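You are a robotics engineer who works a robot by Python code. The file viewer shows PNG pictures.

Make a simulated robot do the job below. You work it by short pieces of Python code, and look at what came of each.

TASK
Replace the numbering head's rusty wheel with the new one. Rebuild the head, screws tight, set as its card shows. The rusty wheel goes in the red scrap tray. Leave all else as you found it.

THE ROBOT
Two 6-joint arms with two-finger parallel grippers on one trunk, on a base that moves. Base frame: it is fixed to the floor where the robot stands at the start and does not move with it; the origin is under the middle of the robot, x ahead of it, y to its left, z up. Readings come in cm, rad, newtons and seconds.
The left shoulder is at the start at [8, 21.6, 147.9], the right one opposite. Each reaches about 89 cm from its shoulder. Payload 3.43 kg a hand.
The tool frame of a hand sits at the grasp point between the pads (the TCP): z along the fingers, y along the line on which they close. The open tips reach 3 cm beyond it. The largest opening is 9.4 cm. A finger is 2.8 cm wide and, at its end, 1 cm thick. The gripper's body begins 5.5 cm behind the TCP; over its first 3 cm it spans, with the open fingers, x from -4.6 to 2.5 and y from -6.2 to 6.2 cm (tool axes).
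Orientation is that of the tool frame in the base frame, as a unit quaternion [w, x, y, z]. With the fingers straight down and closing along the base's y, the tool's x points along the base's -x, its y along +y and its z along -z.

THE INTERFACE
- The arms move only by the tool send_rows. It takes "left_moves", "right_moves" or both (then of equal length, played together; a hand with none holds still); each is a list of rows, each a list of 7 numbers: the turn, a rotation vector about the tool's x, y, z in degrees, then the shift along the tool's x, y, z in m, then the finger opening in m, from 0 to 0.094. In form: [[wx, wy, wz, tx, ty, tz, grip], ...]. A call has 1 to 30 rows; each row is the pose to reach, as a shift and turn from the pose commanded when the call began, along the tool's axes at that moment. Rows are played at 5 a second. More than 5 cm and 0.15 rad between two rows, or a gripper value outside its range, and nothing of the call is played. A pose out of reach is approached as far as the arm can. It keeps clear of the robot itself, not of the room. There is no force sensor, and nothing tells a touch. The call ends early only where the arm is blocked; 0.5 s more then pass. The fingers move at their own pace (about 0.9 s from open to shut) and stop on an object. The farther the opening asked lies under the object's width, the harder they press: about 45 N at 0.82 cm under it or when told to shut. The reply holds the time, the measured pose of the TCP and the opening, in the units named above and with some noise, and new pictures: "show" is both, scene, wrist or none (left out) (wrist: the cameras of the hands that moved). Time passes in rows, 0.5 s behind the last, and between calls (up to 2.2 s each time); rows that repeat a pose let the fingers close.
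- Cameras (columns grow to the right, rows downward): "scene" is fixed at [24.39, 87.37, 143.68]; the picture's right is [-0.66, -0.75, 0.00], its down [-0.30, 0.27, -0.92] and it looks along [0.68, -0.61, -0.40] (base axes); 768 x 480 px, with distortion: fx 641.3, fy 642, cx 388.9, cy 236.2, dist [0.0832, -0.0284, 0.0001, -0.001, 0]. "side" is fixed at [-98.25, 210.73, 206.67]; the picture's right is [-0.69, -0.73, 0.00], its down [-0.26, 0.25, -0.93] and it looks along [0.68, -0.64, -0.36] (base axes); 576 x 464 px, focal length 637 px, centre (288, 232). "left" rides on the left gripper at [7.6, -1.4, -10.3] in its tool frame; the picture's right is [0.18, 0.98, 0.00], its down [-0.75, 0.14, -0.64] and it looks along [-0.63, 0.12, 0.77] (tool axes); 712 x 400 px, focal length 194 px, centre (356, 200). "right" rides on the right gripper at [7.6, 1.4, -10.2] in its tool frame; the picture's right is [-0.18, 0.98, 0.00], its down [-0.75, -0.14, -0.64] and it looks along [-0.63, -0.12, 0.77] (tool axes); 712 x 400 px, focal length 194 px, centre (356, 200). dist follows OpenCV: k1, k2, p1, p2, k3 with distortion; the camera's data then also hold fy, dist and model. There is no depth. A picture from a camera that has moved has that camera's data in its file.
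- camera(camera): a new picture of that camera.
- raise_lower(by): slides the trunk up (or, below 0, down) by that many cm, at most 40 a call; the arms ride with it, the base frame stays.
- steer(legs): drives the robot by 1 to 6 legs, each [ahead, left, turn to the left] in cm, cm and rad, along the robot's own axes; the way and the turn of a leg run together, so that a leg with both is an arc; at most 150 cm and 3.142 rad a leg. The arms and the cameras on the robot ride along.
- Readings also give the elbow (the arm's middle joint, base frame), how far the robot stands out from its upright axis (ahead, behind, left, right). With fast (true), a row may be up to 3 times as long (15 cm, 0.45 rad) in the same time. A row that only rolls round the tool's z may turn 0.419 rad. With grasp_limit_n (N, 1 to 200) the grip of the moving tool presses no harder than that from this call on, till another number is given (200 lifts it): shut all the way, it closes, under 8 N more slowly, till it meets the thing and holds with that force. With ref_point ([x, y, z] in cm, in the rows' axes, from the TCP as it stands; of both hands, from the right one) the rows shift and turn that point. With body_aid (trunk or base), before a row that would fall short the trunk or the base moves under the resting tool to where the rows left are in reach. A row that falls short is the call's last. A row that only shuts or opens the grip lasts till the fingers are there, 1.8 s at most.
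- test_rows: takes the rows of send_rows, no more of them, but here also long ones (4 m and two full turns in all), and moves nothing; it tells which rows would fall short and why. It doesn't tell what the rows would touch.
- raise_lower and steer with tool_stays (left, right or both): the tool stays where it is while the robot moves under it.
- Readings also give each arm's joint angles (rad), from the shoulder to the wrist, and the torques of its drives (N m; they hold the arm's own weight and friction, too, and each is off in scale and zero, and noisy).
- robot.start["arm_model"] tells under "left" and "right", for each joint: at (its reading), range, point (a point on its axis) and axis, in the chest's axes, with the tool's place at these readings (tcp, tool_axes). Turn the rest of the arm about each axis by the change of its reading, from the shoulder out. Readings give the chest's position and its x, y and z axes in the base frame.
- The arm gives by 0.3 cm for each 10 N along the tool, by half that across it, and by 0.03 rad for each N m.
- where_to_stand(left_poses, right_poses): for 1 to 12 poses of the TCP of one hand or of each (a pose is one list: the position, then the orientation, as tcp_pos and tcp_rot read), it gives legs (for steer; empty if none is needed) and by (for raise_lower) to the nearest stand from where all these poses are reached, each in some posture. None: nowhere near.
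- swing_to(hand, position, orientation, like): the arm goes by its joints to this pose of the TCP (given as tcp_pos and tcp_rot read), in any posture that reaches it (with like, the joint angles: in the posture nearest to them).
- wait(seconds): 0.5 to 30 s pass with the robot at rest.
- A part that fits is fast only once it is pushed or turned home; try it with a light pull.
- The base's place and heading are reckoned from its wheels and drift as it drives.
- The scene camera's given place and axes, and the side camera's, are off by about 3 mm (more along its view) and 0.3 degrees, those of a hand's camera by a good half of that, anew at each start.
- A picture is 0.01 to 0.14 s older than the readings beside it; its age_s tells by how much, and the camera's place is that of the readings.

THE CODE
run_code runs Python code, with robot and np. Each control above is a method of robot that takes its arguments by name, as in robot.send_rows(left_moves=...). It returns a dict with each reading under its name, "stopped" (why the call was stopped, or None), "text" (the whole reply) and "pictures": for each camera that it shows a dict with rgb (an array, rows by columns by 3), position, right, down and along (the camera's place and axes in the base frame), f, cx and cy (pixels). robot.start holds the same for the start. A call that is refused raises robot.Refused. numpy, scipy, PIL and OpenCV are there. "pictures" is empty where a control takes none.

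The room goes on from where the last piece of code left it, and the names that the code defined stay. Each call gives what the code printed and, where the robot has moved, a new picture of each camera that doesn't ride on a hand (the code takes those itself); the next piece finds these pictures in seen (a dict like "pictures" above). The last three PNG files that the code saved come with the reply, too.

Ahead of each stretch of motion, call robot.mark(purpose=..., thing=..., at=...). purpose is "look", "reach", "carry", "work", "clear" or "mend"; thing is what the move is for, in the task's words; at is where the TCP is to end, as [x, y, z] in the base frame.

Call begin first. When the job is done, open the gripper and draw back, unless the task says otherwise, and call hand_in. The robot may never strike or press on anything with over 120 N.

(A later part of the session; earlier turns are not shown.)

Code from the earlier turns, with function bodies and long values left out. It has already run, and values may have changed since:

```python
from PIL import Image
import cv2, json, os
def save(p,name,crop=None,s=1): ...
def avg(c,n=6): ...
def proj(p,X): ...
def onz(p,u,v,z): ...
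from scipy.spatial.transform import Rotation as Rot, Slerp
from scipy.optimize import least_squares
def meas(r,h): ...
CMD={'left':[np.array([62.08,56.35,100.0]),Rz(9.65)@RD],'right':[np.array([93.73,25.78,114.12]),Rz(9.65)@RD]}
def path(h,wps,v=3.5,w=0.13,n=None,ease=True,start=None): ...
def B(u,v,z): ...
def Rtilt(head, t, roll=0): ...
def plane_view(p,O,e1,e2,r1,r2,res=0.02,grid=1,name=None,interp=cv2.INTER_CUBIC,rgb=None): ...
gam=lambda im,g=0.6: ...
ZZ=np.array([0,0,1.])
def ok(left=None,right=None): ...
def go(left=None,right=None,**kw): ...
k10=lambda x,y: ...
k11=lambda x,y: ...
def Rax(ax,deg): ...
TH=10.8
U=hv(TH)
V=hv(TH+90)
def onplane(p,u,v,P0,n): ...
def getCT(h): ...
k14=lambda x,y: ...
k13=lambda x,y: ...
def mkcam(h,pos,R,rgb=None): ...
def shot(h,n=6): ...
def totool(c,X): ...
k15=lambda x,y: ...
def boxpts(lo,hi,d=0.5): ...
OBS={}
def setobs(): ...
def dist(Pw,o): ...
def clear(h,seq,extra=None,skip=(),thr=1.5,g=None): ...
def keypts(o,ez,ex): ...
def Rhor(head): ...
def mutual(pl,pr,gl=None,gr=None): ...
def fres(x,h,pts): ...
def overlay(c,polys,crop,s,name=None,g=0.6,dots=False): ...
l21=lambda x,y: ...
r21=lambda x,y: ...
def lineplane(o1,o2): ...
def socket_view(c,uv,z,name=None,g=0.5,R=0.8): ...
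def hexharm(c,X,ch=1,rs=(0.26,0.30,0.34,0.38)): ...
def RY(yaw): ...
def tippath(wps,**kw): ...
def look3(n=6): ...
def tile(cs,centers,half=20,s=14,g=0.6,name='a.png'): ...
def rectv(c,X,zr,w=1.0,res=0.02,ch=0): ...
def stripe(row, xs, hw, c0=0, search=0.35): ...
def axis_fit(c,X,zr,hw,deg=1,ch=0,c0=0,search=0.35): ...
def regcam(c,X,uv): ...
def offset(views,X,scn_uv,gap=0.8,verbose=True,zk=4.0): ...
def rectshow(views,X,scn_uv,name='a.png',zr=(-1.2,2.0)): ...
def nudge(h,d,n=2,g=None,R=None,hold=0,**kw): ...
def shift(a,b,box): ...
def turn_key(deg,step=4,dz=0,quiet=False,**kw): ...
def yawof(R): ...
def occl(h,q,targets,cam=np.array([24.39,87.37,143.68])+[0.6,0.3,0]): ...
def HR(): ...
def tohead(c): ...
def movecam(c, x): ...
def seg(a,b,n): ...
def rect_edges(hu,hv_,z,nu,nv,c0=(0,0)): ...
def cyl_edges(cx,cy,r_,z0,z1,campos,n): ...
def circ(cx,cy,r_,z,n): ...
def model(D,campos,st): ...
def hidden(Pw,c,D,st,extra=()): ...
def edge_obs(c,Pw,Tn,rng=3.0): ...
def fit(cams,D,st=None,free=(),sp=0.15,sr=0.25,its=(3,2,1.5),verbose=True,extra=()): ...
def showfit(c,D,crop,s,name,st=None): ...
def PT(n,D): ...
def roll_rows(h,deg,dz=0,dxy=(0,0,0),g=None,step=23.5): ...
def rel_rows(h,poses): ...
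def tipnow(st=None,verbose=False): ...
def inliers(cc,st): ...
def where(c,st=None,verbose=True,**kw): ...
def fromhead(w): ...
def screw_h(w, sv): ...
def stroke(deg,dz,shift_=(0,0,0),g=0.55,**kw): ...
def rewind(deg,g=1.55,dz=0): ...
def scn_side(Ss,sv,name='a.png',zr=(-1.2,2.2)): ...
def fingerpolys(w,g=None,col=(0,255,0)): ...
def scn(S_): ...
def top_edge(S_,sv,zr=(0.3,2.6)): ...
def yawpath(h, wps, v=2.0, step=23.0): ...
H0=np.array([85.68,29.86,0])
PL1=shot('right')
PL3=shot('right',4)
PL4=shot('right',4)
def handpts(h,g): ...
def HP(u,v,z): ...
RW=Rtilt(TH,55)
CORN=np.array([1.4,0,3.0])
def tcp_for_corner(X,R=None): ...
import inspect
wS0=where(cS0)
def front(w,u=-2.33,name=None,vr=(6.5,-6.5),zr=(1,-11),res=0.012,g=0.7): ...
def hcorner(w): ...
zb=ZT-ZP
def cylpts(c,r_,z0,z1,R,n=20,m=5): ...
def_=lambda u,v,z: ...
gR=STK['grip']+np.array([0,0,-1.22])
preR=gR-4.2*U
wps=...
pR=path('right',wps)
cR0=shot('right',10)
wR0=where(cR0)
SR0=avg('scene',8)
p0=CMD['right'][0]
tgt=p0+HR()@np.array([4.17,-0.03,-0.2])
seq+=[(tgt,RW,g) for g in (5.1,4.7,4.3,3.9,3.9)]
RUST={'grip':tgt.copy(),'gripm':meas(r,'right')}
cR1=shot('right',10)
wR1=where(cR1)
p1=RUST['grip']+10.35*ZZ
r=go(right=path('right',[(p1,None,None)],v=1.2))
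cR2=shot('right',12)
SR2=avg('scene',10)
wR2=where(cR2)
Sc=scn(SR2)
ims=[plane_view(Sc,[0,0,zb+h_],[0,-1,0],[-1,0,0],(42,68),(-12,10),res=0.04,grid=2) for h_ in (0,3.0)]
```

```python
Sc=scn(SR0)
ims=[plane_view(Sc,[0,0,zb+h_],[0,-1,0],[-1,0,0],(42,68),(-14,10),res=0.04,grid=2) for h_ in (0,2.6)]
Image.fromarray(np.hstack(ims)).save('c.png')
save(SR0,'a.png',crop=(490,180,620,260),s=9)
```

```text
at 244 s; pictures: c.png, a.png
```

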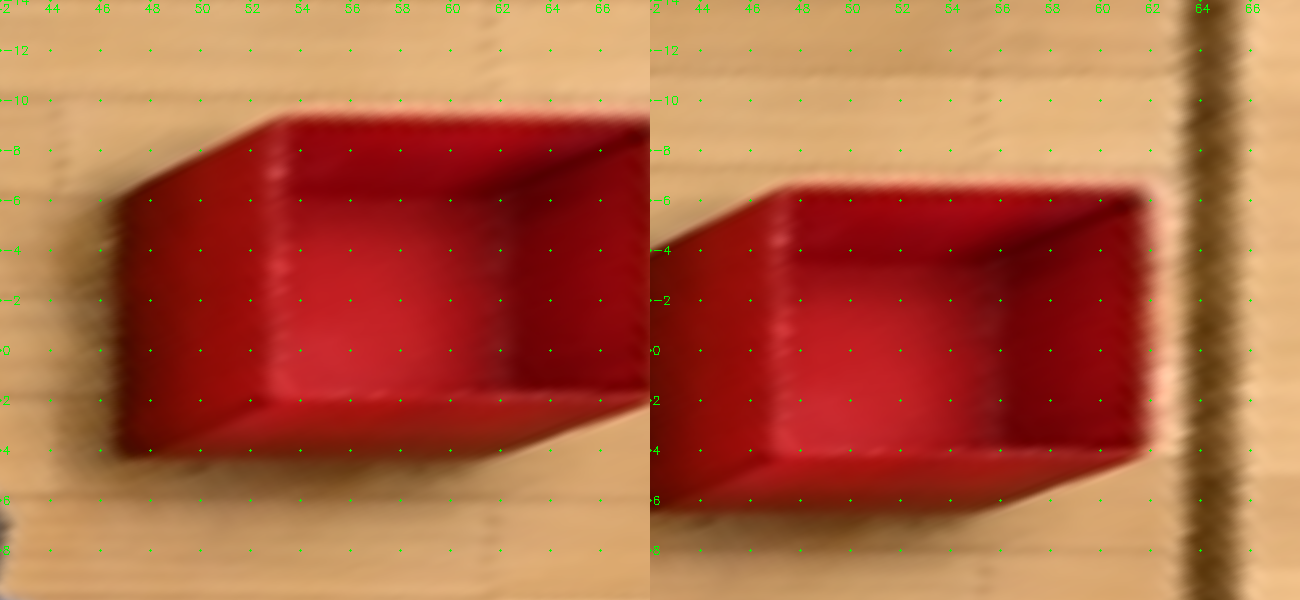

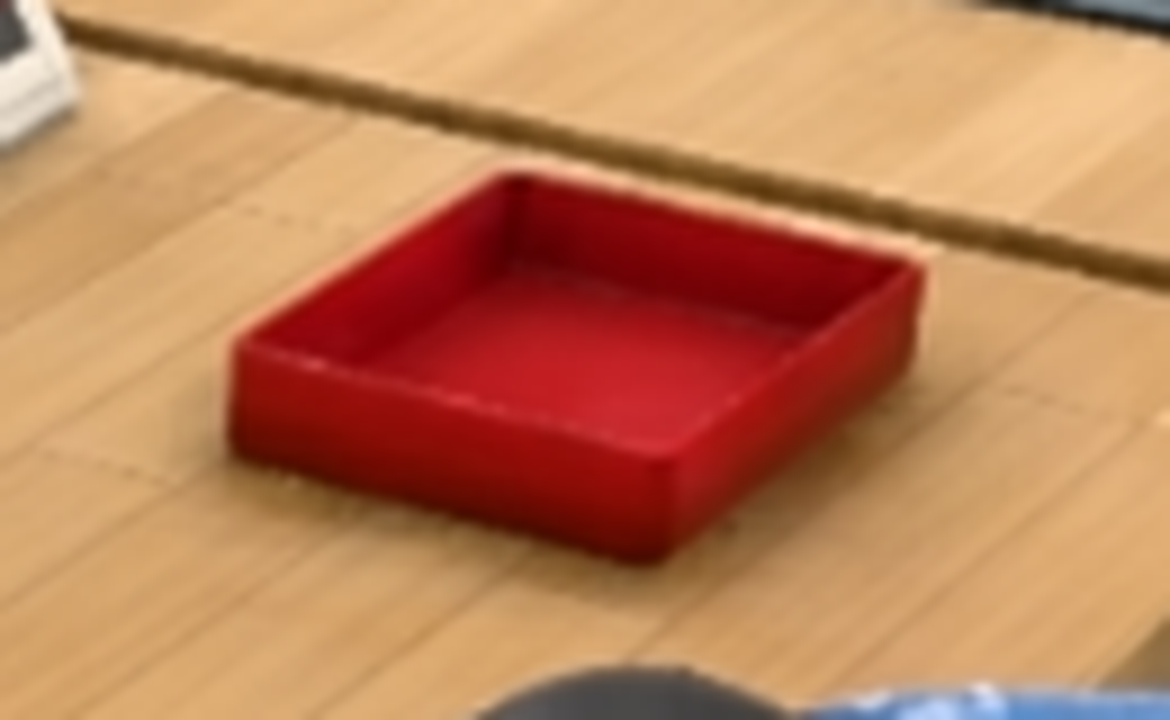

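```python
OBS.pop('tray'); OBS.pop('stack')
for n,(a,b) in {'trayF':((-4.4,-61.9),(-4.0,-46.7)),'trayB':((6.1,-61.9),(6.5,-46.7)),'trayL':((-4.4,-47.1),(6.5,-46.7)),'trayR':((-4.4,-61.9),(6.5,-61.5))}.items(): OBS[n]=('box',(*a,90.05),(*b,92.9))
WB=RW.T@(1.785*U-3.09*ZZ)   # wheel bottom centre in tool frame
WLOAD=cylpts(1.785*U,2.45,-3.09,-1.89,RW,m=3)
Rt=Rtilt(TH-40,48)
def tcpw(X,R): return X-R@WB
fin=tcpw(B(1.6,-54.3,90.05+0.3+0.29+0.3),Rt)
p0=CMD['right'][0]
wps=[(p0+0.5*ZZ-0.7*V-0.2*U,None,None,1.0),(tcpw(B(-2,-12,102.5),Rtilt(TH-6,54)),Rtilt(TH-6,54),None,4.0),(tcpw(B(0,-40,99),Rtilt(TH-30,50)),Rtilt(TH-30,50),None,4.6),(tcpw(B(1.4,-53,95),Rt),Rt,None,3.8),(fin+1.5*ZZ,Rt,None,1.8),(fin,Rt,None,0.9)]
pT=path('right',wps); print(len(pT)); clear('right',pT,extra=WLOAD,g=5.8,thr=2); print(ok(None,pT))
```

```text
19
clearance right {('fing', 'bench'): (1.13, 18), ('fing', 'shaft'): (1.33, 2), ('fing', 'trayF'): (0.87, 18), ('fing', 'trayB'): (0.73, 18), ('load', 'bench'): (0.59, 18), ('load', 'shaft'): (0.83, 1), ('load', 'trayB'): (1.95, 16)}
True
at 244 s; pictures: scene, side
```

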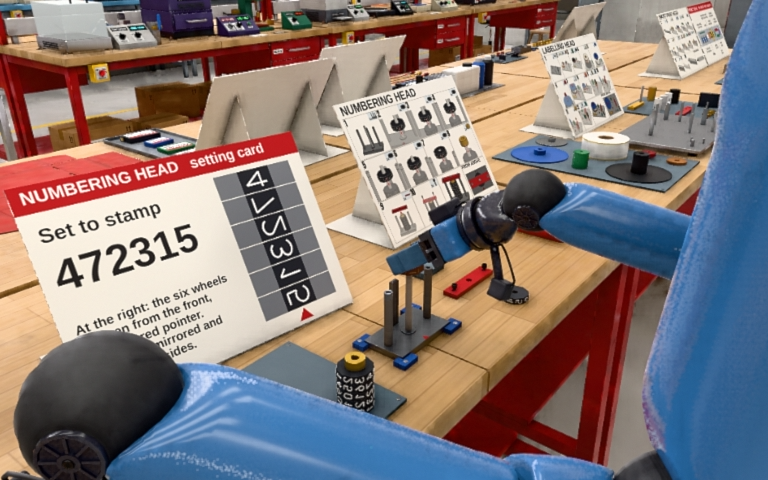

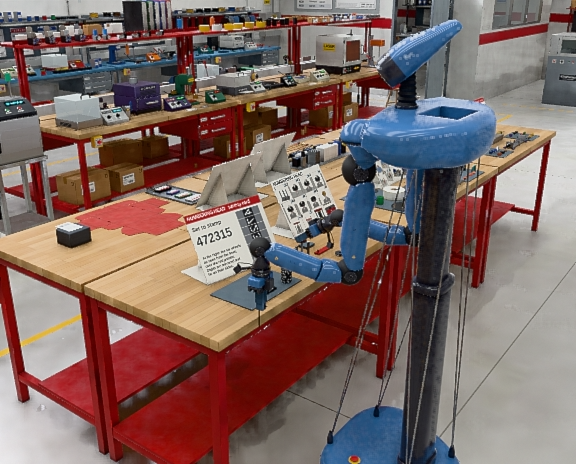

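```python
wps=wps[:3]+[(fin+3.2*ZZ,Rt,None,3.8)]
pT=path('right',wps); clear('right',pT,extra=WLOAD,g=4.9,thr=1.5)
robot.mark(purpose="carry",thing="rusty wheel",at=[float(x) for x in fin])
r=go(right=pT)
cT=shot('right',6); ST=avg('scene',6)
def boxpoly(u0,u1,v0,v1,z): return np.array([B(u0,v0,z),B(u1,v0,z),B(u1,v1,z),B(u0,v1,z),B(u0,v0,z)])
overlay(cT,[(boxpoly(-4.3,6.4,-46.8,-61.8,92.85),(0,255,0)),(boxpoly(-4.3,6.4,-46.8,-61.8,90.05),(255,255,0))],(180,0,540,260),4,'a.png')
save(ST,'b.png',crop=(470,140,660,270),s=6)
```

```text
clearance right {('fing', 'shaft'): (1.4, 1), ('load', 'shaft'): (0.83, 1)}
right t 247.9 pos [ 96.41 -22.35  97.37] err [ 0.2   0.15 -0.05] rot err [-0.1  0.   0.5] grip 4.85 
   q [0.796, 0.494, 0.0, 0.915, 0.131, -0.578, -0.176] tau [0.64, 17.17, -0.7, 7.19, -0.09, 1.39, 0.12] chest z 150.13
at 248 s; pictures: scene, side, a.png, b.png
```

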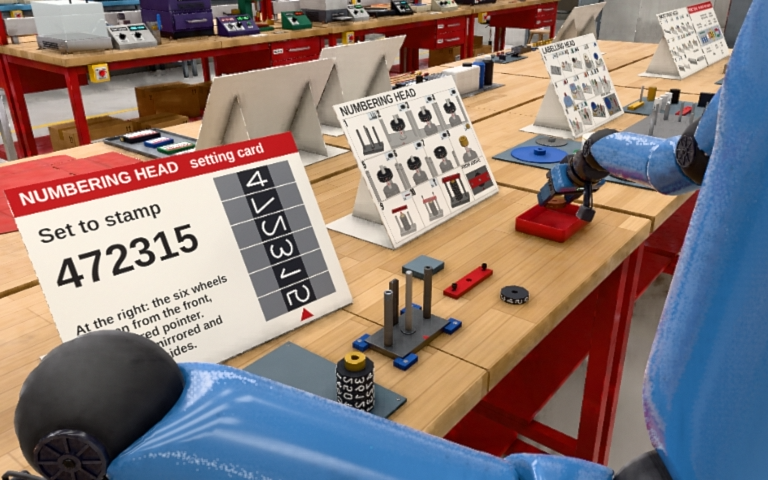

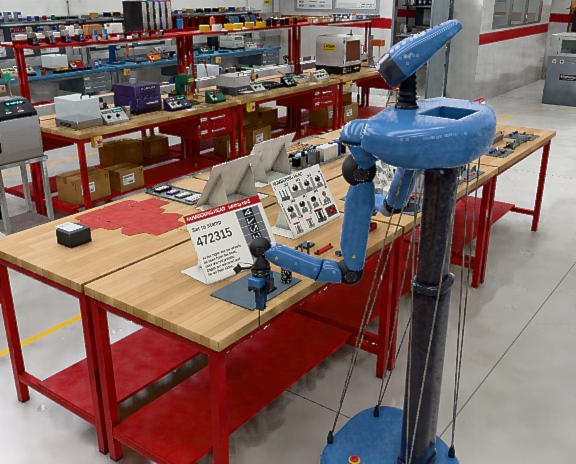

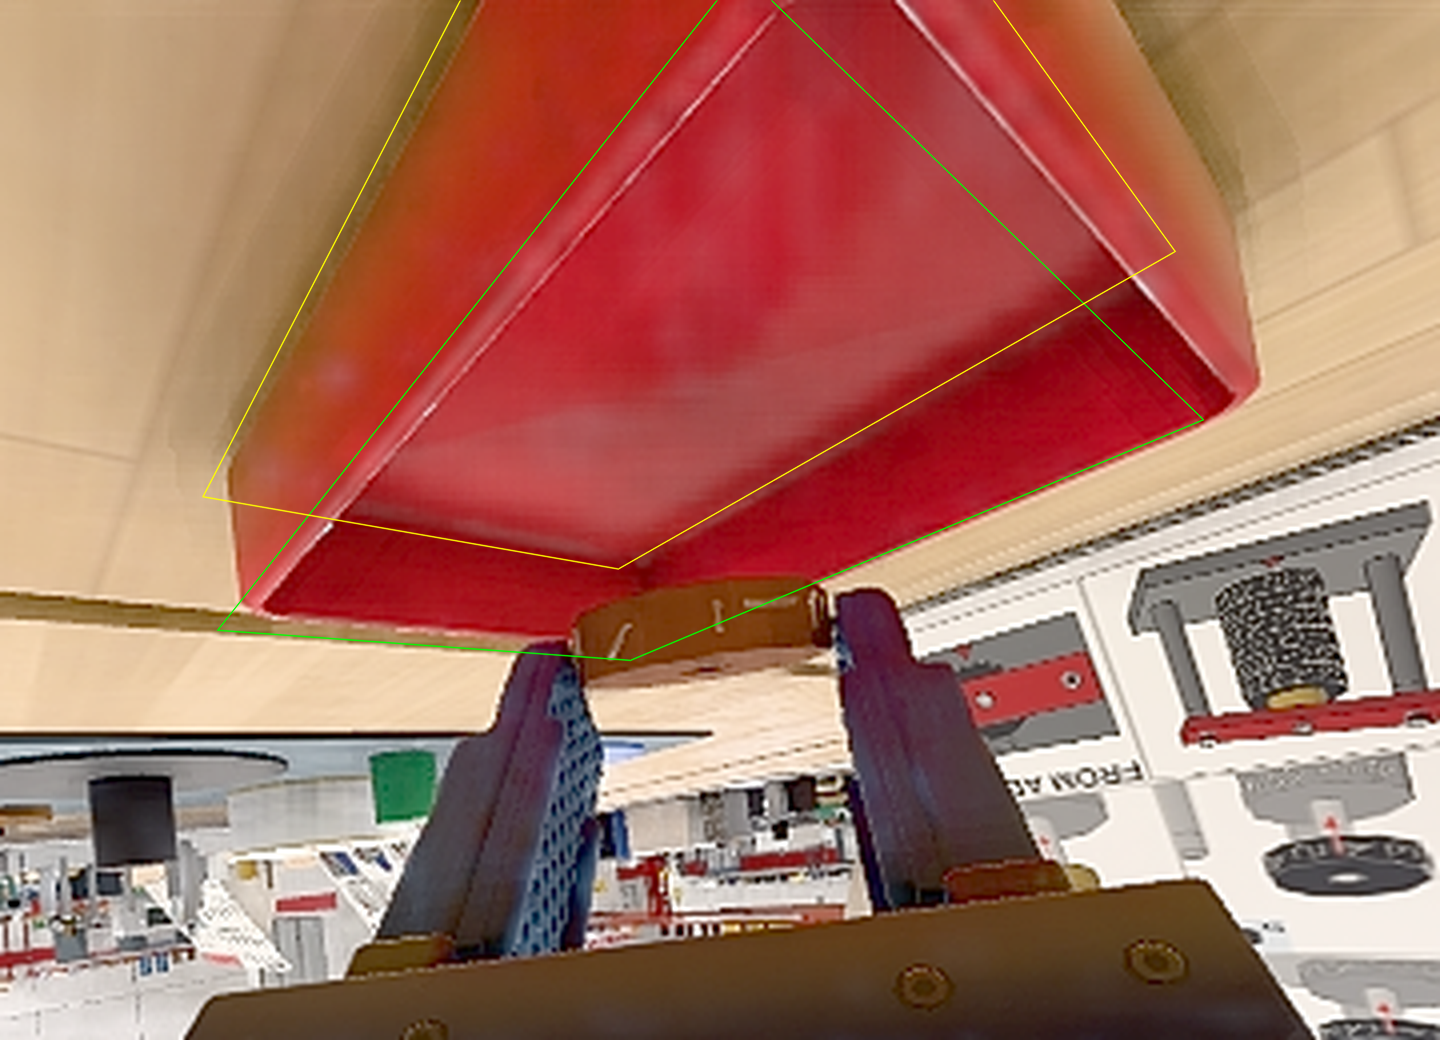

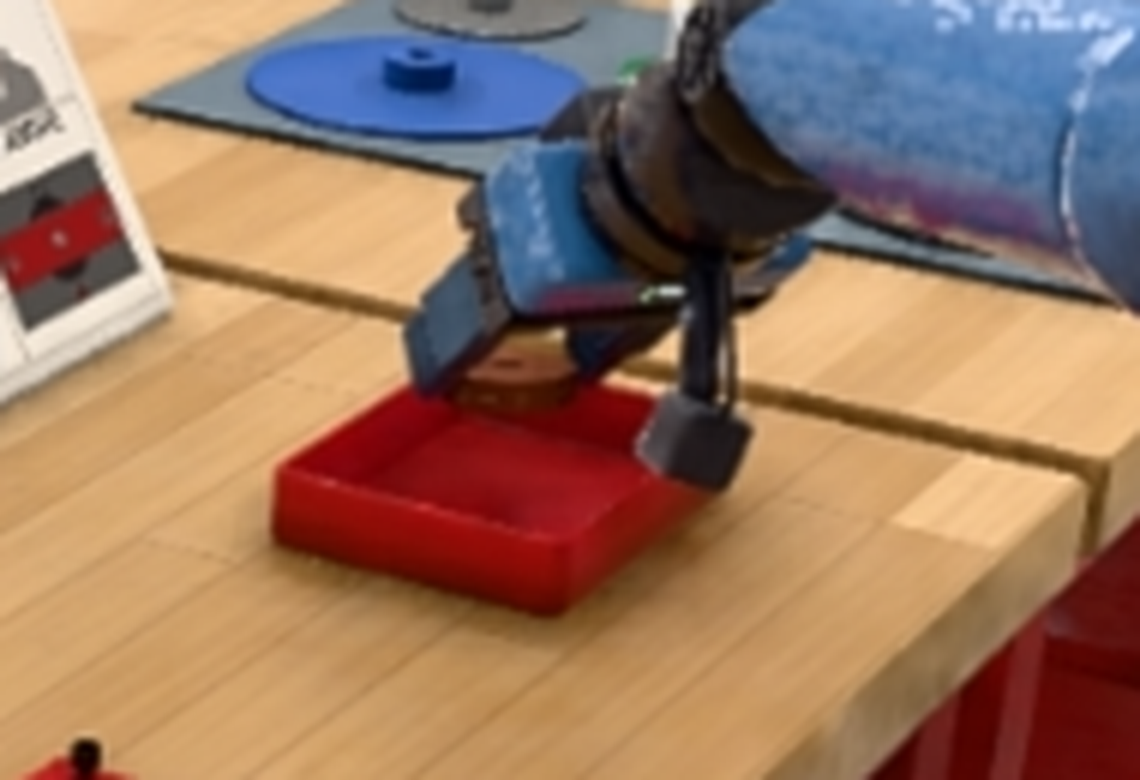

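```python
def bc(X): X=np.array(X)-H0; return np.array([X@U,X@V,X[2]]).round(2)
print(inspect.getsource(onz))
for z in (92.5,92.85):
    print(z,[bc(onz(cT,q,z)) for q in [(241.3,152.5),(493.8,97.5),(405,0),(376,0)]])
print([bc(onz(cT,q,90.05)) for q in [(237,116.3),(488,52)]])
```

```text
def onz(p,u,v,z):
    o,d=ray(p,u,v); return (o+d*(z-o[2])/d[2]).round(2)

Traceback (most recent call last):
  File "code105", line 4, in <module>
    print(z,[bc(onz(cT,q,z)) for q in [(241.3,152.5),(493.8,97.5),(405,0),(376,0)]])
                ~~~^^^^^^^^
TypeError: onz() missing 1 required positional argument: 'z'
at 248 s; pictures: none, as the robot has not moved
```

```python
for z in (92.5,92.85):
    print(z,[bc(onz(cT,*q,z)) for q in [(241.3,152.5),(493.8,97.5),(405,0),(376,0)]])
print([bc(onz(cT,*q,90.05)) for q in [(237,116.3),(488,52)]])
```

```text
92.5 [array([ -3.79, -61.54,  92.5 ]), array([  7.11, -46.17,  92.5 ]), array([ -2.93, -46.4 ,  92.5 ]), array([ -3.64, -46.92,  92.5 ])]
92.85 [array([ -4.06, -60.49,  92.85]), array([  6.19, -46.04,  92.85]), array([ -3.25, -46.26,  92.85]), array([ -3.91, -46.75,  92.85])]
[array([ -4.12, -60.31,  90.05]), array([  6.2 , -45.95,  90.05])]
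at 248 s; pictures: none, as the robot has not moved
```

```python
for n,(a,b) in {'trayF':((-4.2,-60.7),(-3.8,-46)),'trayB':((6.0,-60.7),(6.4,-46)),'trayL':((-4.2,-46.4),(6.4,-46)),'trayR':((-4.2,-60.7),(6.4,-60.3))}.items(): OBS[n]=('box',(*a,90.05),(*b,92.9))
fin2=fin-0.25*ZZ-0.2*U
pT=path('right',[(fin2+1.2*ZZ,None,None,1.4),(fin2,None,None,0.7)]); clear('right',pT,extra=WLOAD,g=5.6,thr=2.5)
r=go(right=pT)
cT2=shot('right',6); save(cT2,'a.png',crop=(180,0,540,260),s=4); ST=avg('scene',6); save(ST,'b.png',crop=(470,140,660,270),s=6)
```

```text
clearance right {('fing', 'bench'): (0.88, 4), ('fing', 'trayF'): (0.46, 4), ('fing', 'trayB'): (0.81, 4), ('fing', 'trayR'): (1.95, 4), ('cam', 'bench'): (2.31, 4), ('load', 'bench'): (0.34, 4), ('load', 'trayB'): (2.05, 2)}
right t 249.3 pos [ 96.05 -22.48  94.06] err [0.04 0.06 0.09] rot err [-0.   0.   0.5] grip 4.85 
   q [0.801, 0.538, 0.0, 0.726, 0.18, -0.435, -0.232] tau [0.42, 17.89, -0.67, 6.76, -0.01, 1.4, 0.1] chest z 150.13
at 249 s; pictures: scene, side, a.png, b.png
```

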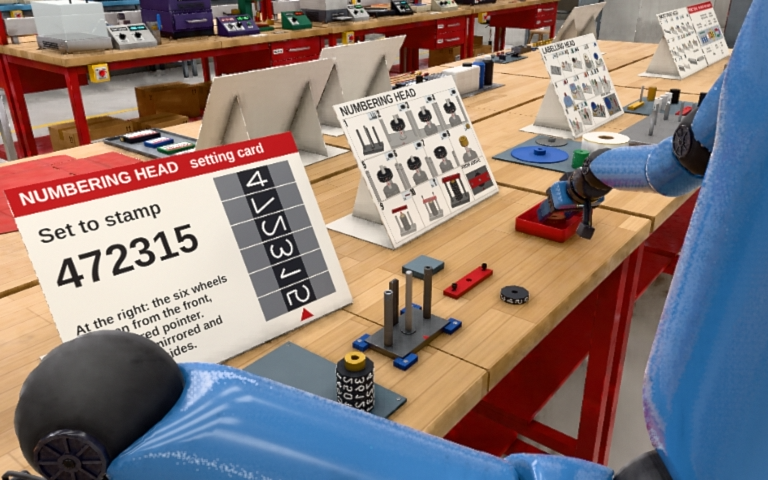

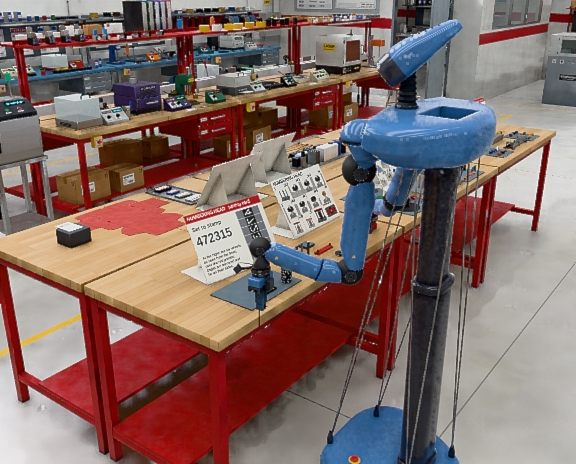

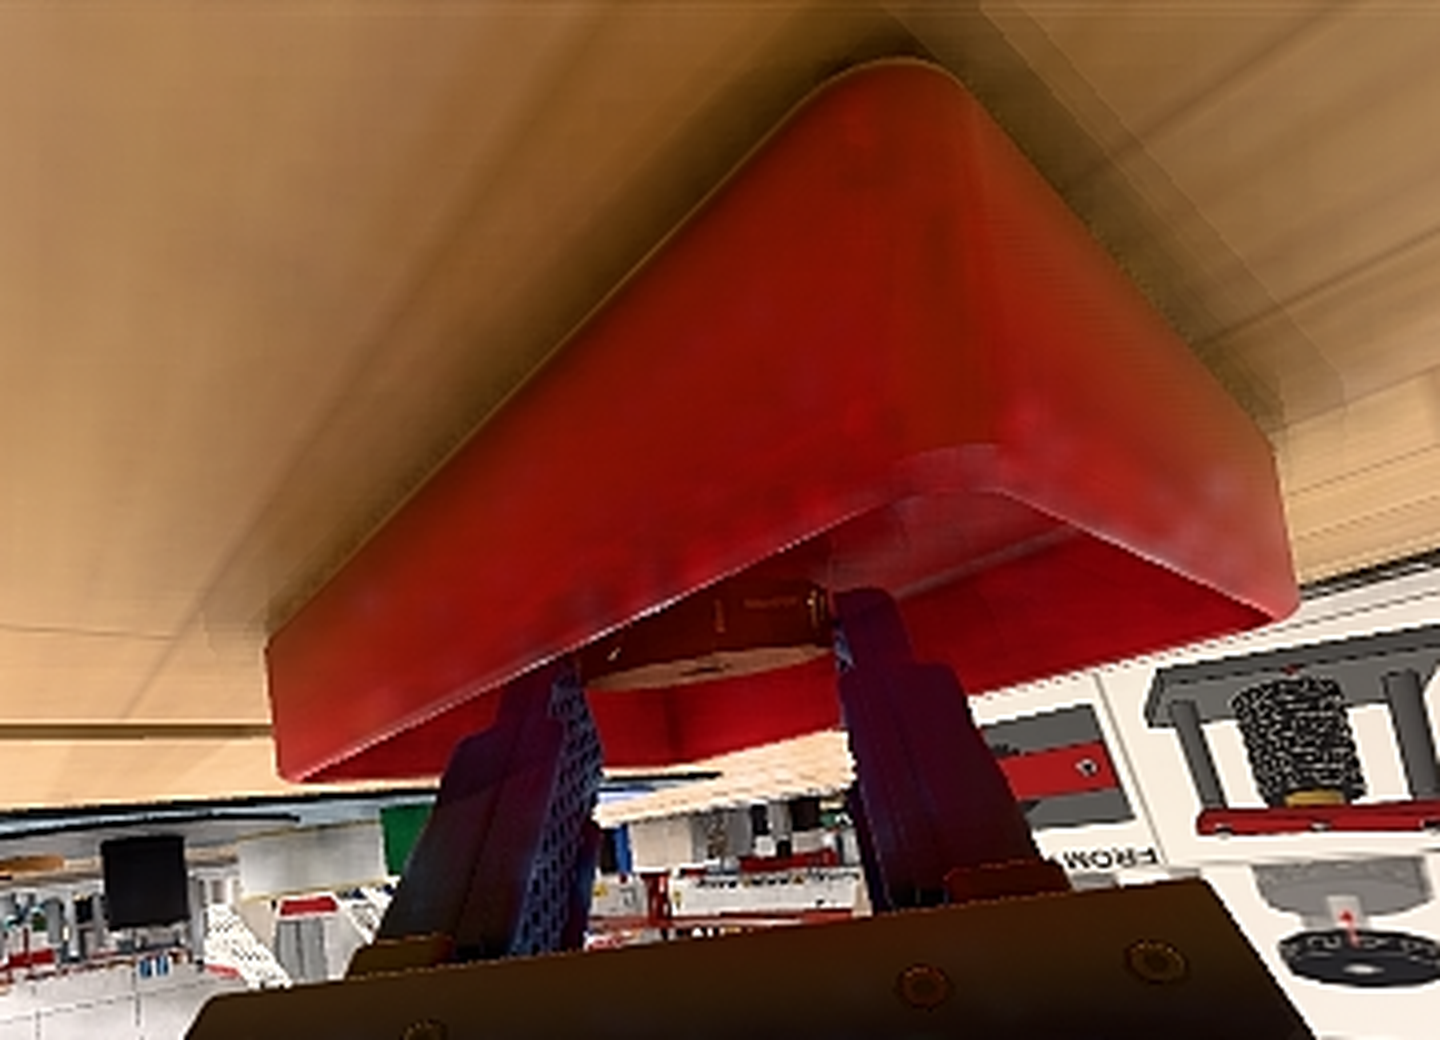

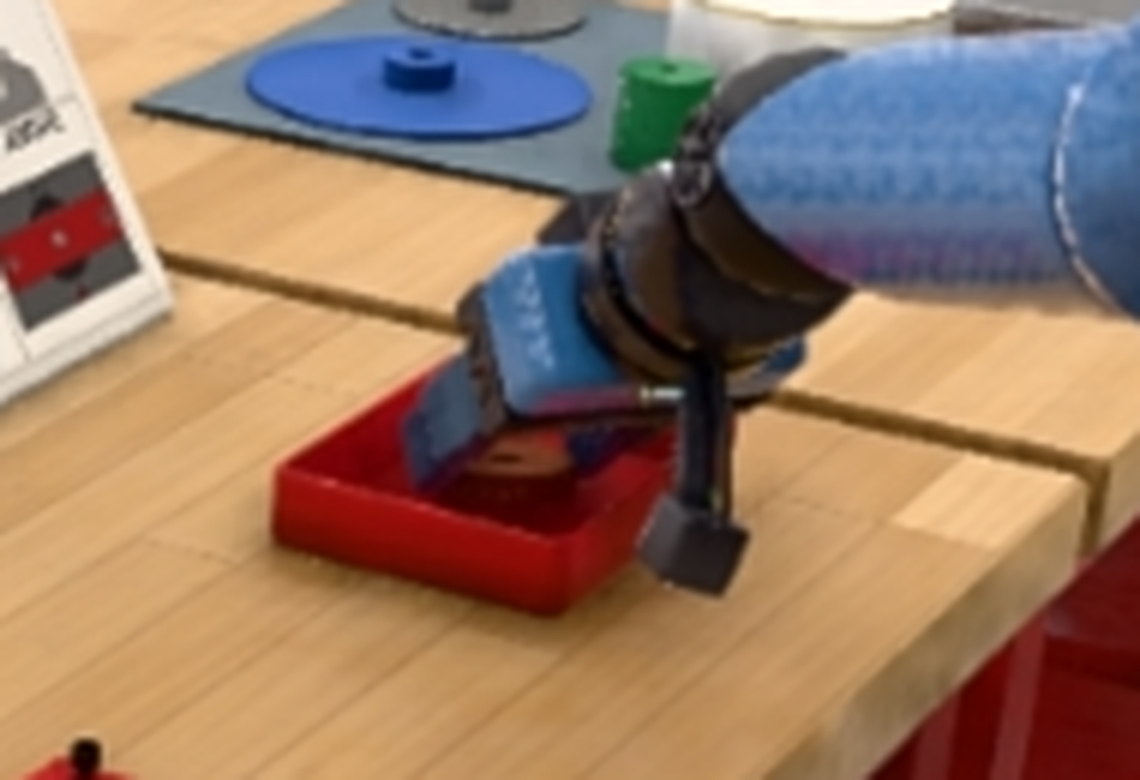

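```python
RC=2.47
def deca(c,yaw,z,rc=None):
    # yaw: direction of one flat's normal (deg)
    rc=rc or RC; a=np.radians(yaw+18+36*np.arange(11)); return np.stack([c[0]+rc*np.cos(a),c[1]+rc*np.sin(a),np.full(11,z)],1)
def wheelpolys(c,yaw,z0,col=(0,255,0)):
    t=deca(c,yaw,z0+1.2); b=deca(c,yaw,z0)
    return [(t,col),(b,col)]+[(np.array([t[i],b[i]]),col) for i in range(10)]+[(circ(c[0],c[1],0.54,z0+1.2,16)[0],col)]
Sc=scn(SR0)
cand=[k for k,v in globals().items() if isinstance(v,dict) and 'rgb' in v and 'position' in v and k.startswith('PL')]; print(cand)
P1=tohead(PL1) if 'tcp' in PL1 else None
ims=[plane_view(x,[0,0,zb+1.2],[0,-1,0],[-1,0,0],(17,25),(3,11),res=0.016,grid=1,rgb=gam(x['rgb'],0.7)) for x in (Sc,P1)]
Image.fromarray(np.hstack(ims)).save('a.png')
overlay(wS0,wheelpolys((-7,-21),136,zb),(0,130,150,200),8,'b.png')
```

```text
['PL0', 'PL1', 'PL2', 'PL3', 'PL4']
at 249 s; pictures: a.png, b.png
```

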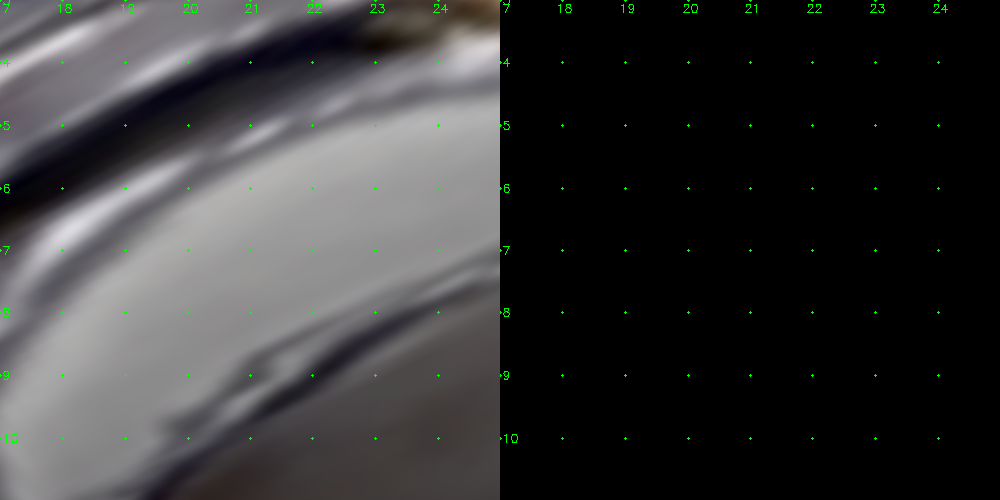

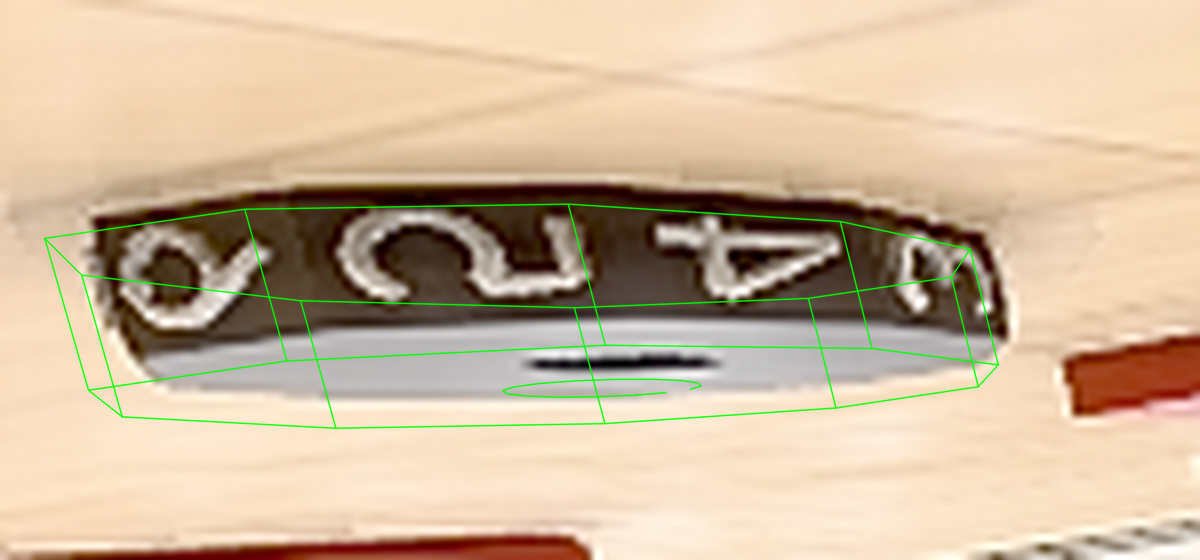

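```python
ims=[]
for x in (scn(ST),tohead(PL4),tohead(PL3)):
    im=plane_view(x,[0,0,zb+1.2],[0,-1,0],[-1,0,0],(17,25),(3,11),res=0.016,grid=1,rgb=gam(x['rgb'],0.7))
    q=deca((-7,-21),136,0); cv2.polylines(im,[np.stack([(-q[:,1]-17)/0.016,(-q[:,0]-3)/0.016],1).round().astype(np.int32)],False,(255,0,0),1)
    ims.append(im)
Image.fromarray(np.hstack(ims)).save('a.png')
```

```text
at 249 s; pictures: a.png
```

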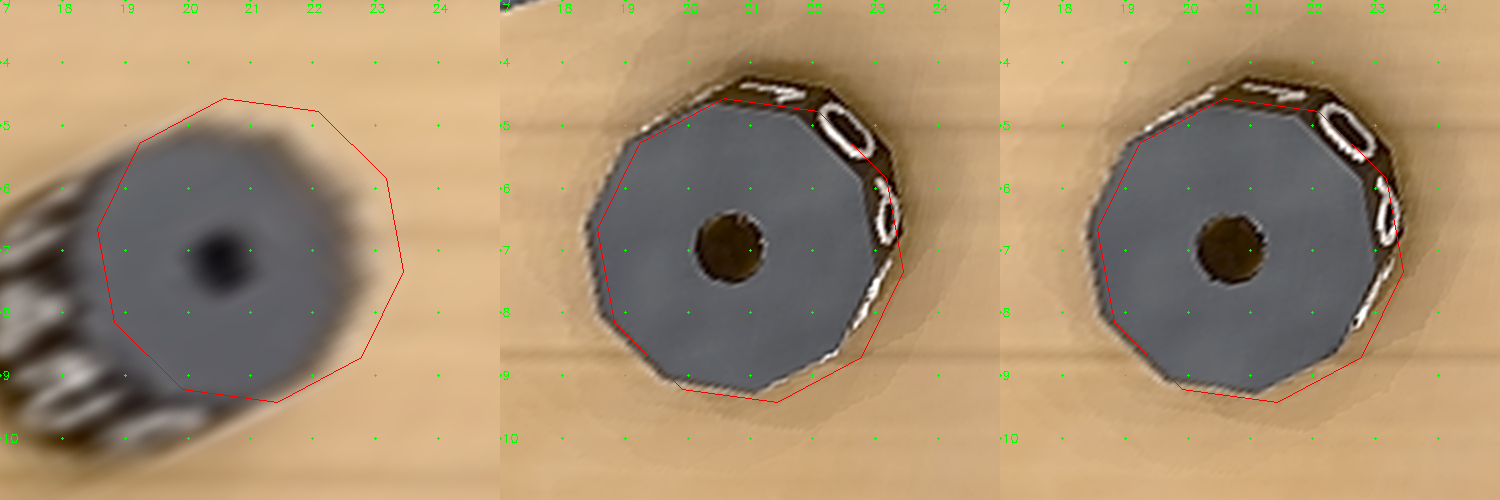

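```python
NW=dict(c=np.array([-6.98,-20.68]),yaw=135.7)
RN=Rtilt(TH+NW['yaw']-180,55)
gN=tcpw(B(*NW['c'],90.05),RN); print(gN, gN+RN@CORN)
OBS['neww']=('cyl',tuple(NW['c']),2.45,90.05,91.3); OBS['rusty']=('cyl',(1.4,-54.3),2.45,90.3,91.55)
p0=CMD['right'][0]
op=[(p0,Rt,g) for g in (4.6,5.1,5.5,5.5)]
hov=gN+2.0*ZZ-0.8*RN[:,2]*[1,1,0]
wps=[(p0+1.6*ZZ,None,5.5,1.0),(p0+4.2*ZZ+1.0*V-0.5*U,None,5.6,2.0),(B(-5,-38,100),Rtilt(TH-42,52),6.4,4.5),(hov+1.8*ZZ-2.5*V,RN,6.4,4.0),(hov,RN,6.4,1.8)]
pN=path('right',wps,start=(p0,Rt,5.5)); print(len(pN)); clear('right',pN,thr=1.5); clear('right',[(gN,RN,6.4)],thr=1.5)
robot.mark(purpose="clear",thing="rusty wheel",at=[float(x) for x in p0+4.2*ZZ])
r=go(right=op)
robot.mark(purpose="reach",thing="new wheel",at=[float(x) for x in gN])
r=go(right=pN)
cN0=shot('right',10); wN0=tohead(cN0); SN0=avg('scene',6)
overlay(wN0,wheelpolys(NW['c'],NW['yaw'],zb),(290,90,430,200),9,'a.png'); save(SN0,'b.png',crop=(490,180,620,260),s=8)
```

```text
[81.21019438  9.2235856  93.14      ] [82.58981605  8.31043394 90.27245783]
16
clearance right {('fing', 'bench'): (1.08, 0), ('fing', 'neww'): (1.29, 15), ('fing', 'trayF'): (0.61, 0), ('fing', 'trayB'): (0.89, 0), ('fing', 'rusty'): (0.3, 0)}
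clearance right {('fing', 'bench'): (0.22, 0), ('fing', 'neww'): (0.75, 0), ('cam', 'bench'): (0.62, 0)}
right t 250.6 pos [ 96.03 -22.49  94.06] err [0.02 0.05 0.09] rot err [-0.1  0.1  0.1] grip 5.52 
   q [0.799, 0.539, 0.0, 0.724, 0.164, -0.435, -0.211] tau [0.36, 17.19, -0.49, 6.12, -0.04, 1.25, -0.02] chest z 150.13
right t 254.1 pos [80.64  9.69 95.22] err [-0.02  0.1   0.08] rot err [0.1 0.3 0.1] grip 6.42 
   q [0.002, -0.234, 0.0, 1.698, -0.841, -0.878, 1.136] tau [0.91, 4.38, -0.12, 6.27, -0.7, 0.76, 0.01] chest z 150.13
at 254 s; pictures: scene, side, a.png, b.png
```

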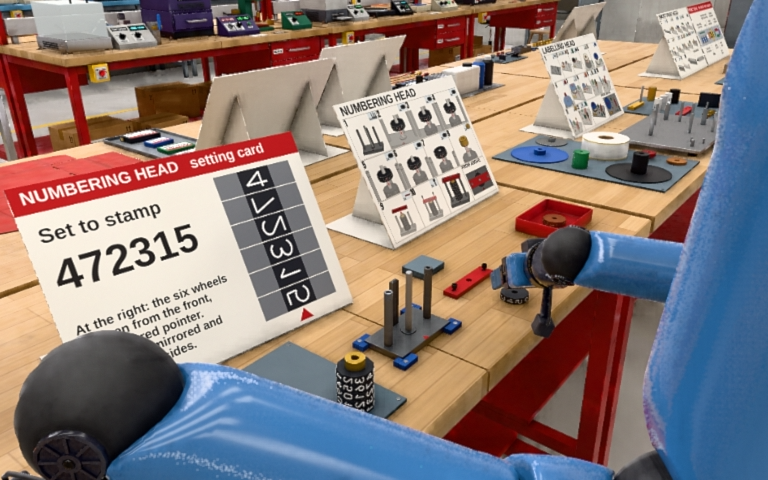

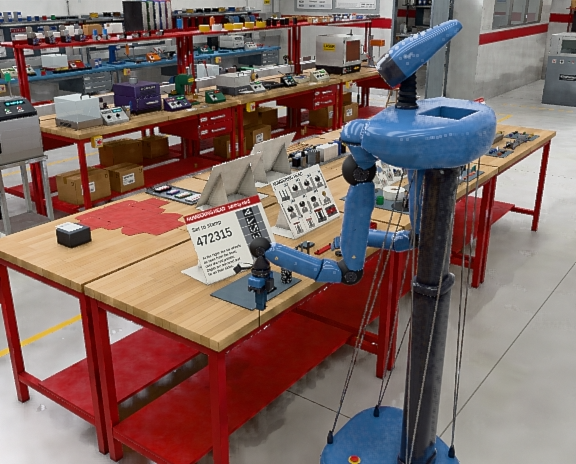

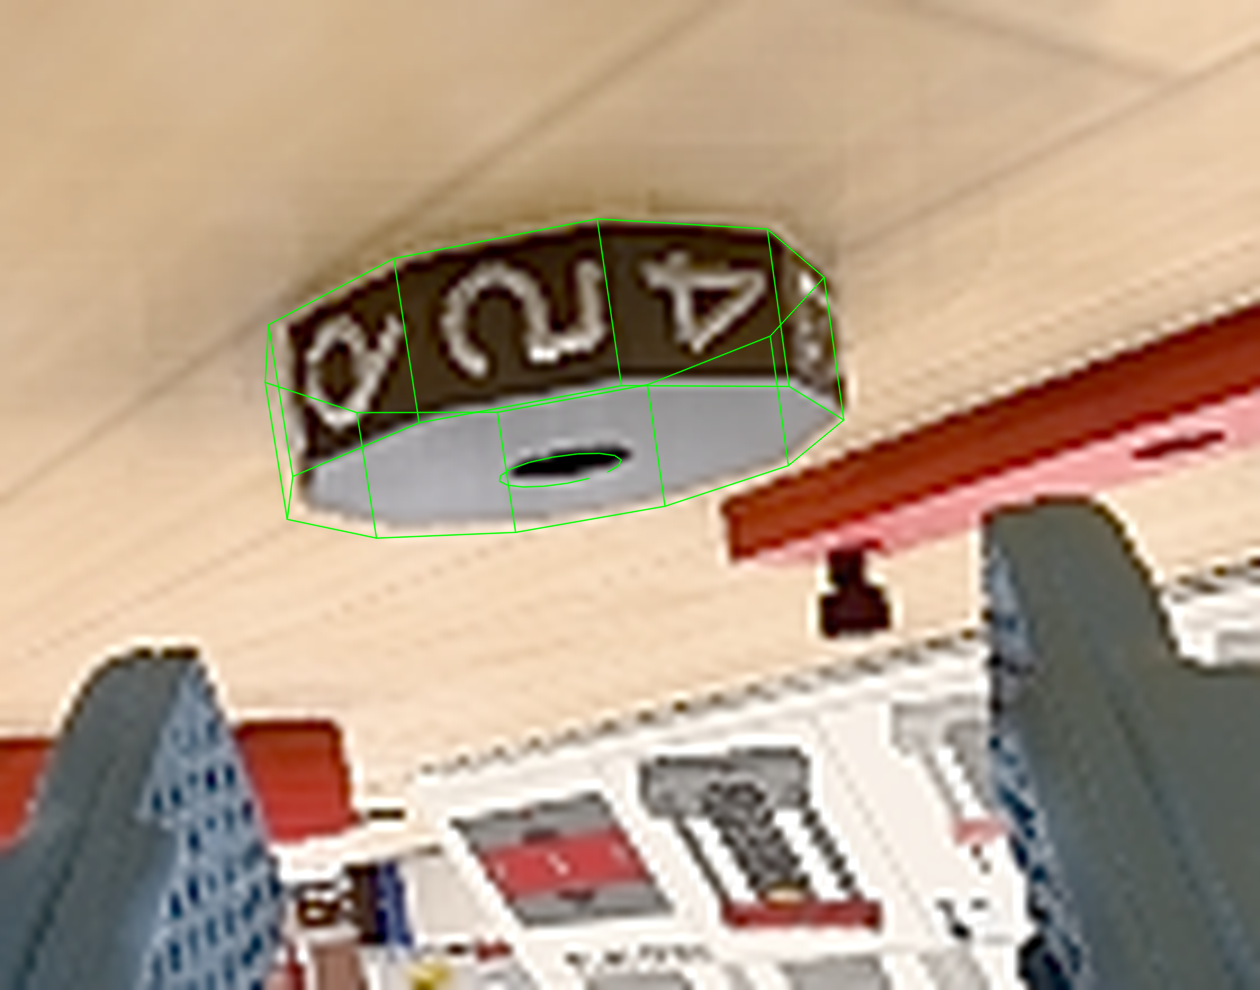

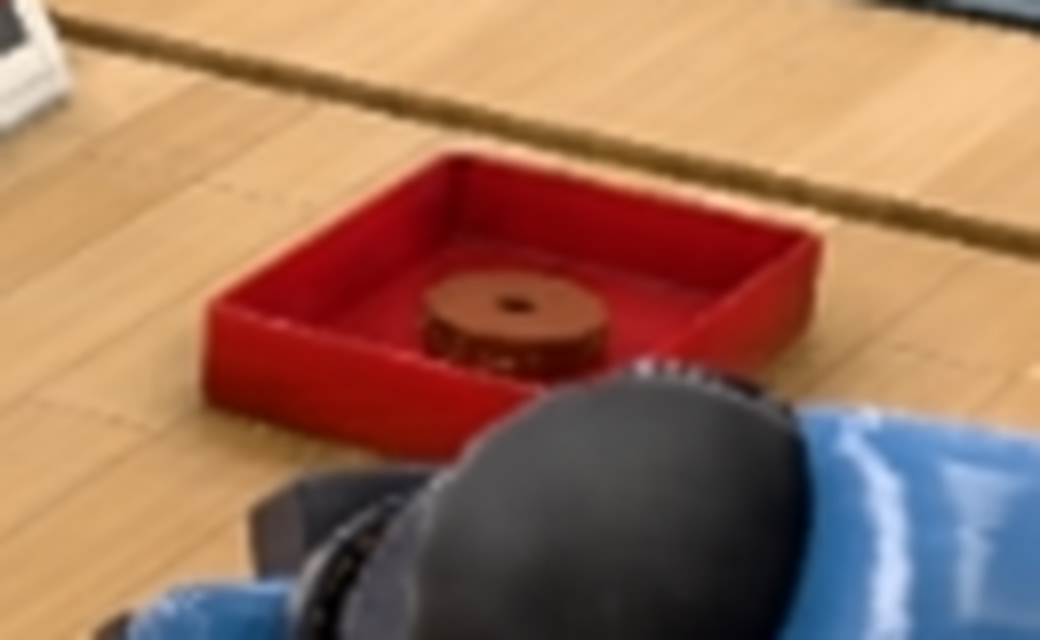

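```python
def wmodel(x,campos,rc,hh,use):
    # x: cx,cy,z0,yaw,tiltu,tiltv
    t=deca((0,0),x[3],hh,rc); b=deca((0,0),x[3],0,rc); Rr=Rot.from_rotvec(np.radians([x[5],x[4],0])).as_matrix(); o=np.array([x[0],x[1],x[2]])
    t=t@Rr.T+o; b=b@Rr.T+o; P_=[];T_=[]
    for i,kind in use:
        if kind=='t': A_,B_=t[i],t[i+1]
        elif kind=='b': A_,B_=b[i],b[i+1]
        else: A_,B_=b[i],t[i]
        for s in np.linspace(0.15,0.85,6): P_.append(A_+s*(B_-A_)); T_.append((B_-A_)/np.linalg.norm(B_-A_))
    return np.array(P_),np.array(T_)
def wuse(x,campos,rc,sides=True,top=True,back=True):
    use=[]; fr=[]
    for i in range(10):
        a=np.radians(x[3]+36*(i+1)); n=np.array([np.cos(a),np.sin(a),0]); m=np.array([x[0],x[1],x[2]])+n*rc*0.951
        d=campos-m; d/=np.linalg.norm(d); fr.append(n@d)
    for i in range(10):
        if fr[i]>0.3: use+=[(i,'b')]+([(i,'t')] if top else [])
        elif fr[i]<-0.5 and back: use+=[(i,'t')]
        if sides and (fr[i-1]>0)!=(fr[i]>0): use+=[(i,'v')]
    return use
def wfit(c,x0,rc,hh=1.18,free=(0,1,2,3),frc=False,fhh=False,its=(2.5,1.5,1.2),verbose=True,**kw):
    x=np.array(x0,float); free=list(free)
    for rng in its:
        use=wuse(x,c['position'],rc,**kw); Pw,Tn=wmodel(x,c['position'],rc,hh,use); q,nr,good=edge_obs(c,Pw,Tn,rng)
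        def un(z):
            y=x.copy(); y[free]=z[:len(free)]; k=len(free); return y,(z[k] if frc else rc),(z[k+frc] if fhh else hh)
        def f(z):
            y,r_,h_=un(z); e=((proj(c,wmodel(y,c['position'],r_,h_,use)[0])-q)*nr).sum(1)[good]; return np.sign(e)*np.sqrt(2*np.log1p((e/0.35)**2))*0.35
        s=least_squares(f,np.r_[x[free],[rc]*frc,[hh]*fhh]); x,rc,hh=un(s.x)
    J=s.jac; sd=np.sqrt(np.diag(np.linalg.pinv(J.T@J)))*np.std(s.fun)
    if verbose: print('x',x.round(3),'rc %.3f hh %.3f'%(rc,hh),'n',good.sum(),'rms %.2f'%np.std(s.fun),'sd',sd.round(3))
    return x,rc,hh,(Pw,q,good,use)
xr,rc,hh,_=wfit(wR1,[0,0,-9.42,180,0,0],2.42,free=(1,2,3),frc=True,fhh=True)
xr,rc,hh,_=wfit(wR0,[0,0,-9.42,180,0,0],2.42,free=(1,2,3),frc=True,fhh=True)
xn,_,_,dbg=wfit(wN0,[*NW['c'],zb,NW['yaw'],0,0],2.40,free=(0,1,3),frc=True,fhh=True)
xn,_,_,dbg=wfit(wN0,[*NW['c'],zb,NW['yaw'],0,0],rc,hh,free=(0,1,2,3))
im=overlay(wN0,[(wmodel(xn,None,rc,hh,dbg[3])[0],(0,255,0))],(310,105,400,160),14,'a.png',dots=True)
```

```text
x [ 0.00000e+00  1.40000e-02 -9.40900e+00  1.79794e+02  0.00000e+00
  0.00000e+00] rc 2.412 hh 1.172 n 63 rms 0.33 sd [0.014 0.006 1.981 0.009 0.007]
x [ 0.00000e+00  2.90000e-02 -9.38600e+00  1.80902e+02  0.00000e+00
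  0.00000e+00] rc 2.405 hh 1.150 n 65 rms 0.22 sd [0.012 0.004 2.119 0.009 0.005]
x [ -6.879 -20.624 -10.68  136.577   0.      0.   ] rc 2.412 hh 1.134 n 66 rms 0.21 sd [0.006 0.009 0.613 0.005 0.003]
x [ -6.847 -20.649 -10.703 136.032   0.      0.   ] rc 2.405 hh 1.150 n 66 rms 0.23 sd [0.015 0.015 0.006 0.687]
at 254 s; pictures: a.png
```

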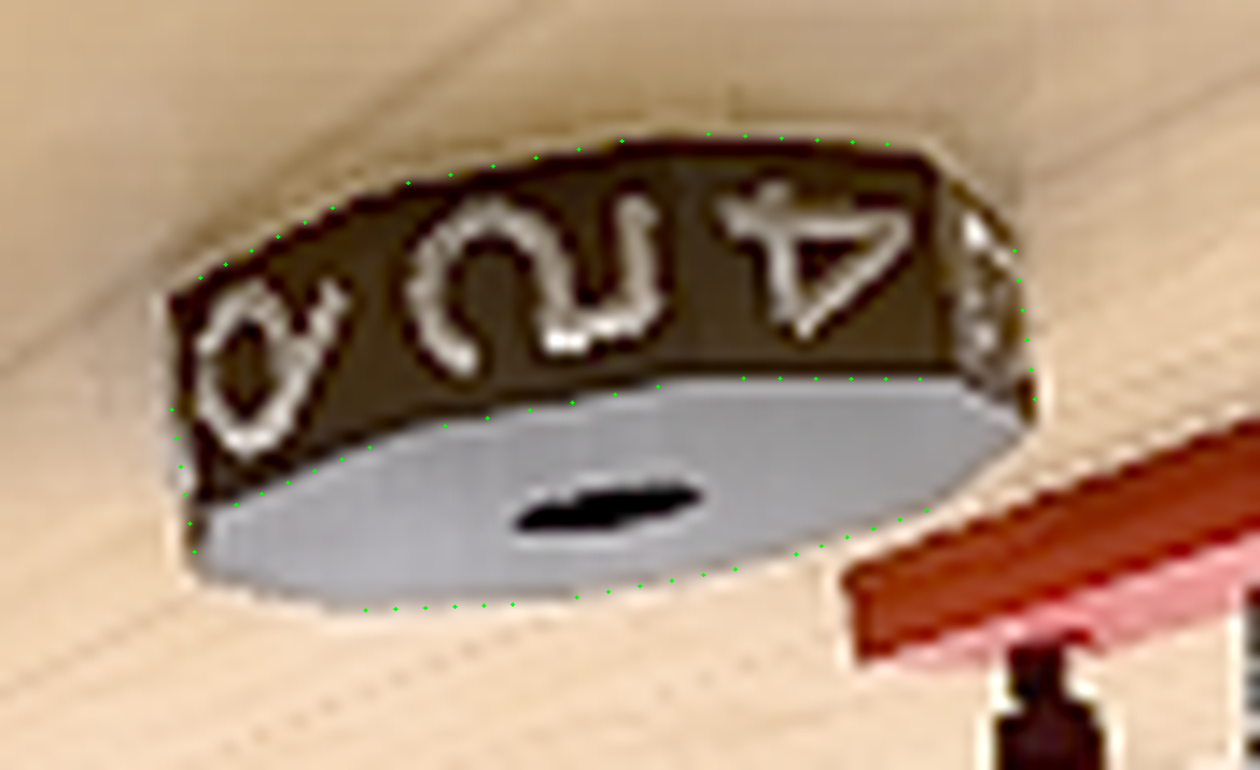

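```python
RC=2.408; HH=1.15
NW['c']=np.array([-6.86,-20.64]); NW['yaw']=136.1
RN=Rtilt(TH+NW['yaw']-180,55)
err=cN0['tcp']-CMD['right'][0]
gN=tcpw(B(*NW['c'],90.03),RN)-err-0.03*ZZ
seq=path('right',[(gN+0.7*ZZ,RN,6.0,1.0),(gN,RN,5.7,0.6)])
r=go(right=seq)
cN1=shot('right',10); wN1=tohead(cN1)
xn,_,_,dbg=wfit(wN1,[*NW['c'],zb,NW['yaw'],0,0],RC,HH,free=(0,1,2,3))
def inhand(w,x): return w['R'].T@(np.array(x[:3])-w['tcp'])
print('in hand',(Rtilt(0,55)@inhand(wN1,xn)).round(3),'want',(Rtilt(0,55)@WB).round(3))
overlay(wN1,[(wmodel(xn,None,RC,HH,dbg[3])[0],(0,255,0))],(290,125,420,200),10,'a.png',dots=True)
```

```text
right t 255.7 pos [81.45  9.21 93.1 ] err [0.11 0.04 0.09] rot err [0.2 0.3 0. ] grip 5.71 
   q [0.024, -0.204, 0.0, 1.606, -0.869, -0.813, 1.175] tau [-0.07, 3.94, -0.57, 6.45, -0.8, 0.57, -0.08] chest z 150.13
x [ -6.861 -20.681 -10.729 134.167   0.      0.   ] rc 2.408 hh 1.150 n 65 rms 0.24 sd [0.018 0.017 0.004 1.128]
in hand [ 1.683 -0.049 -3.089] want [ 1.785 -0.    -3.09 ]
at 256 s; pictures: scene, side, a.png
```

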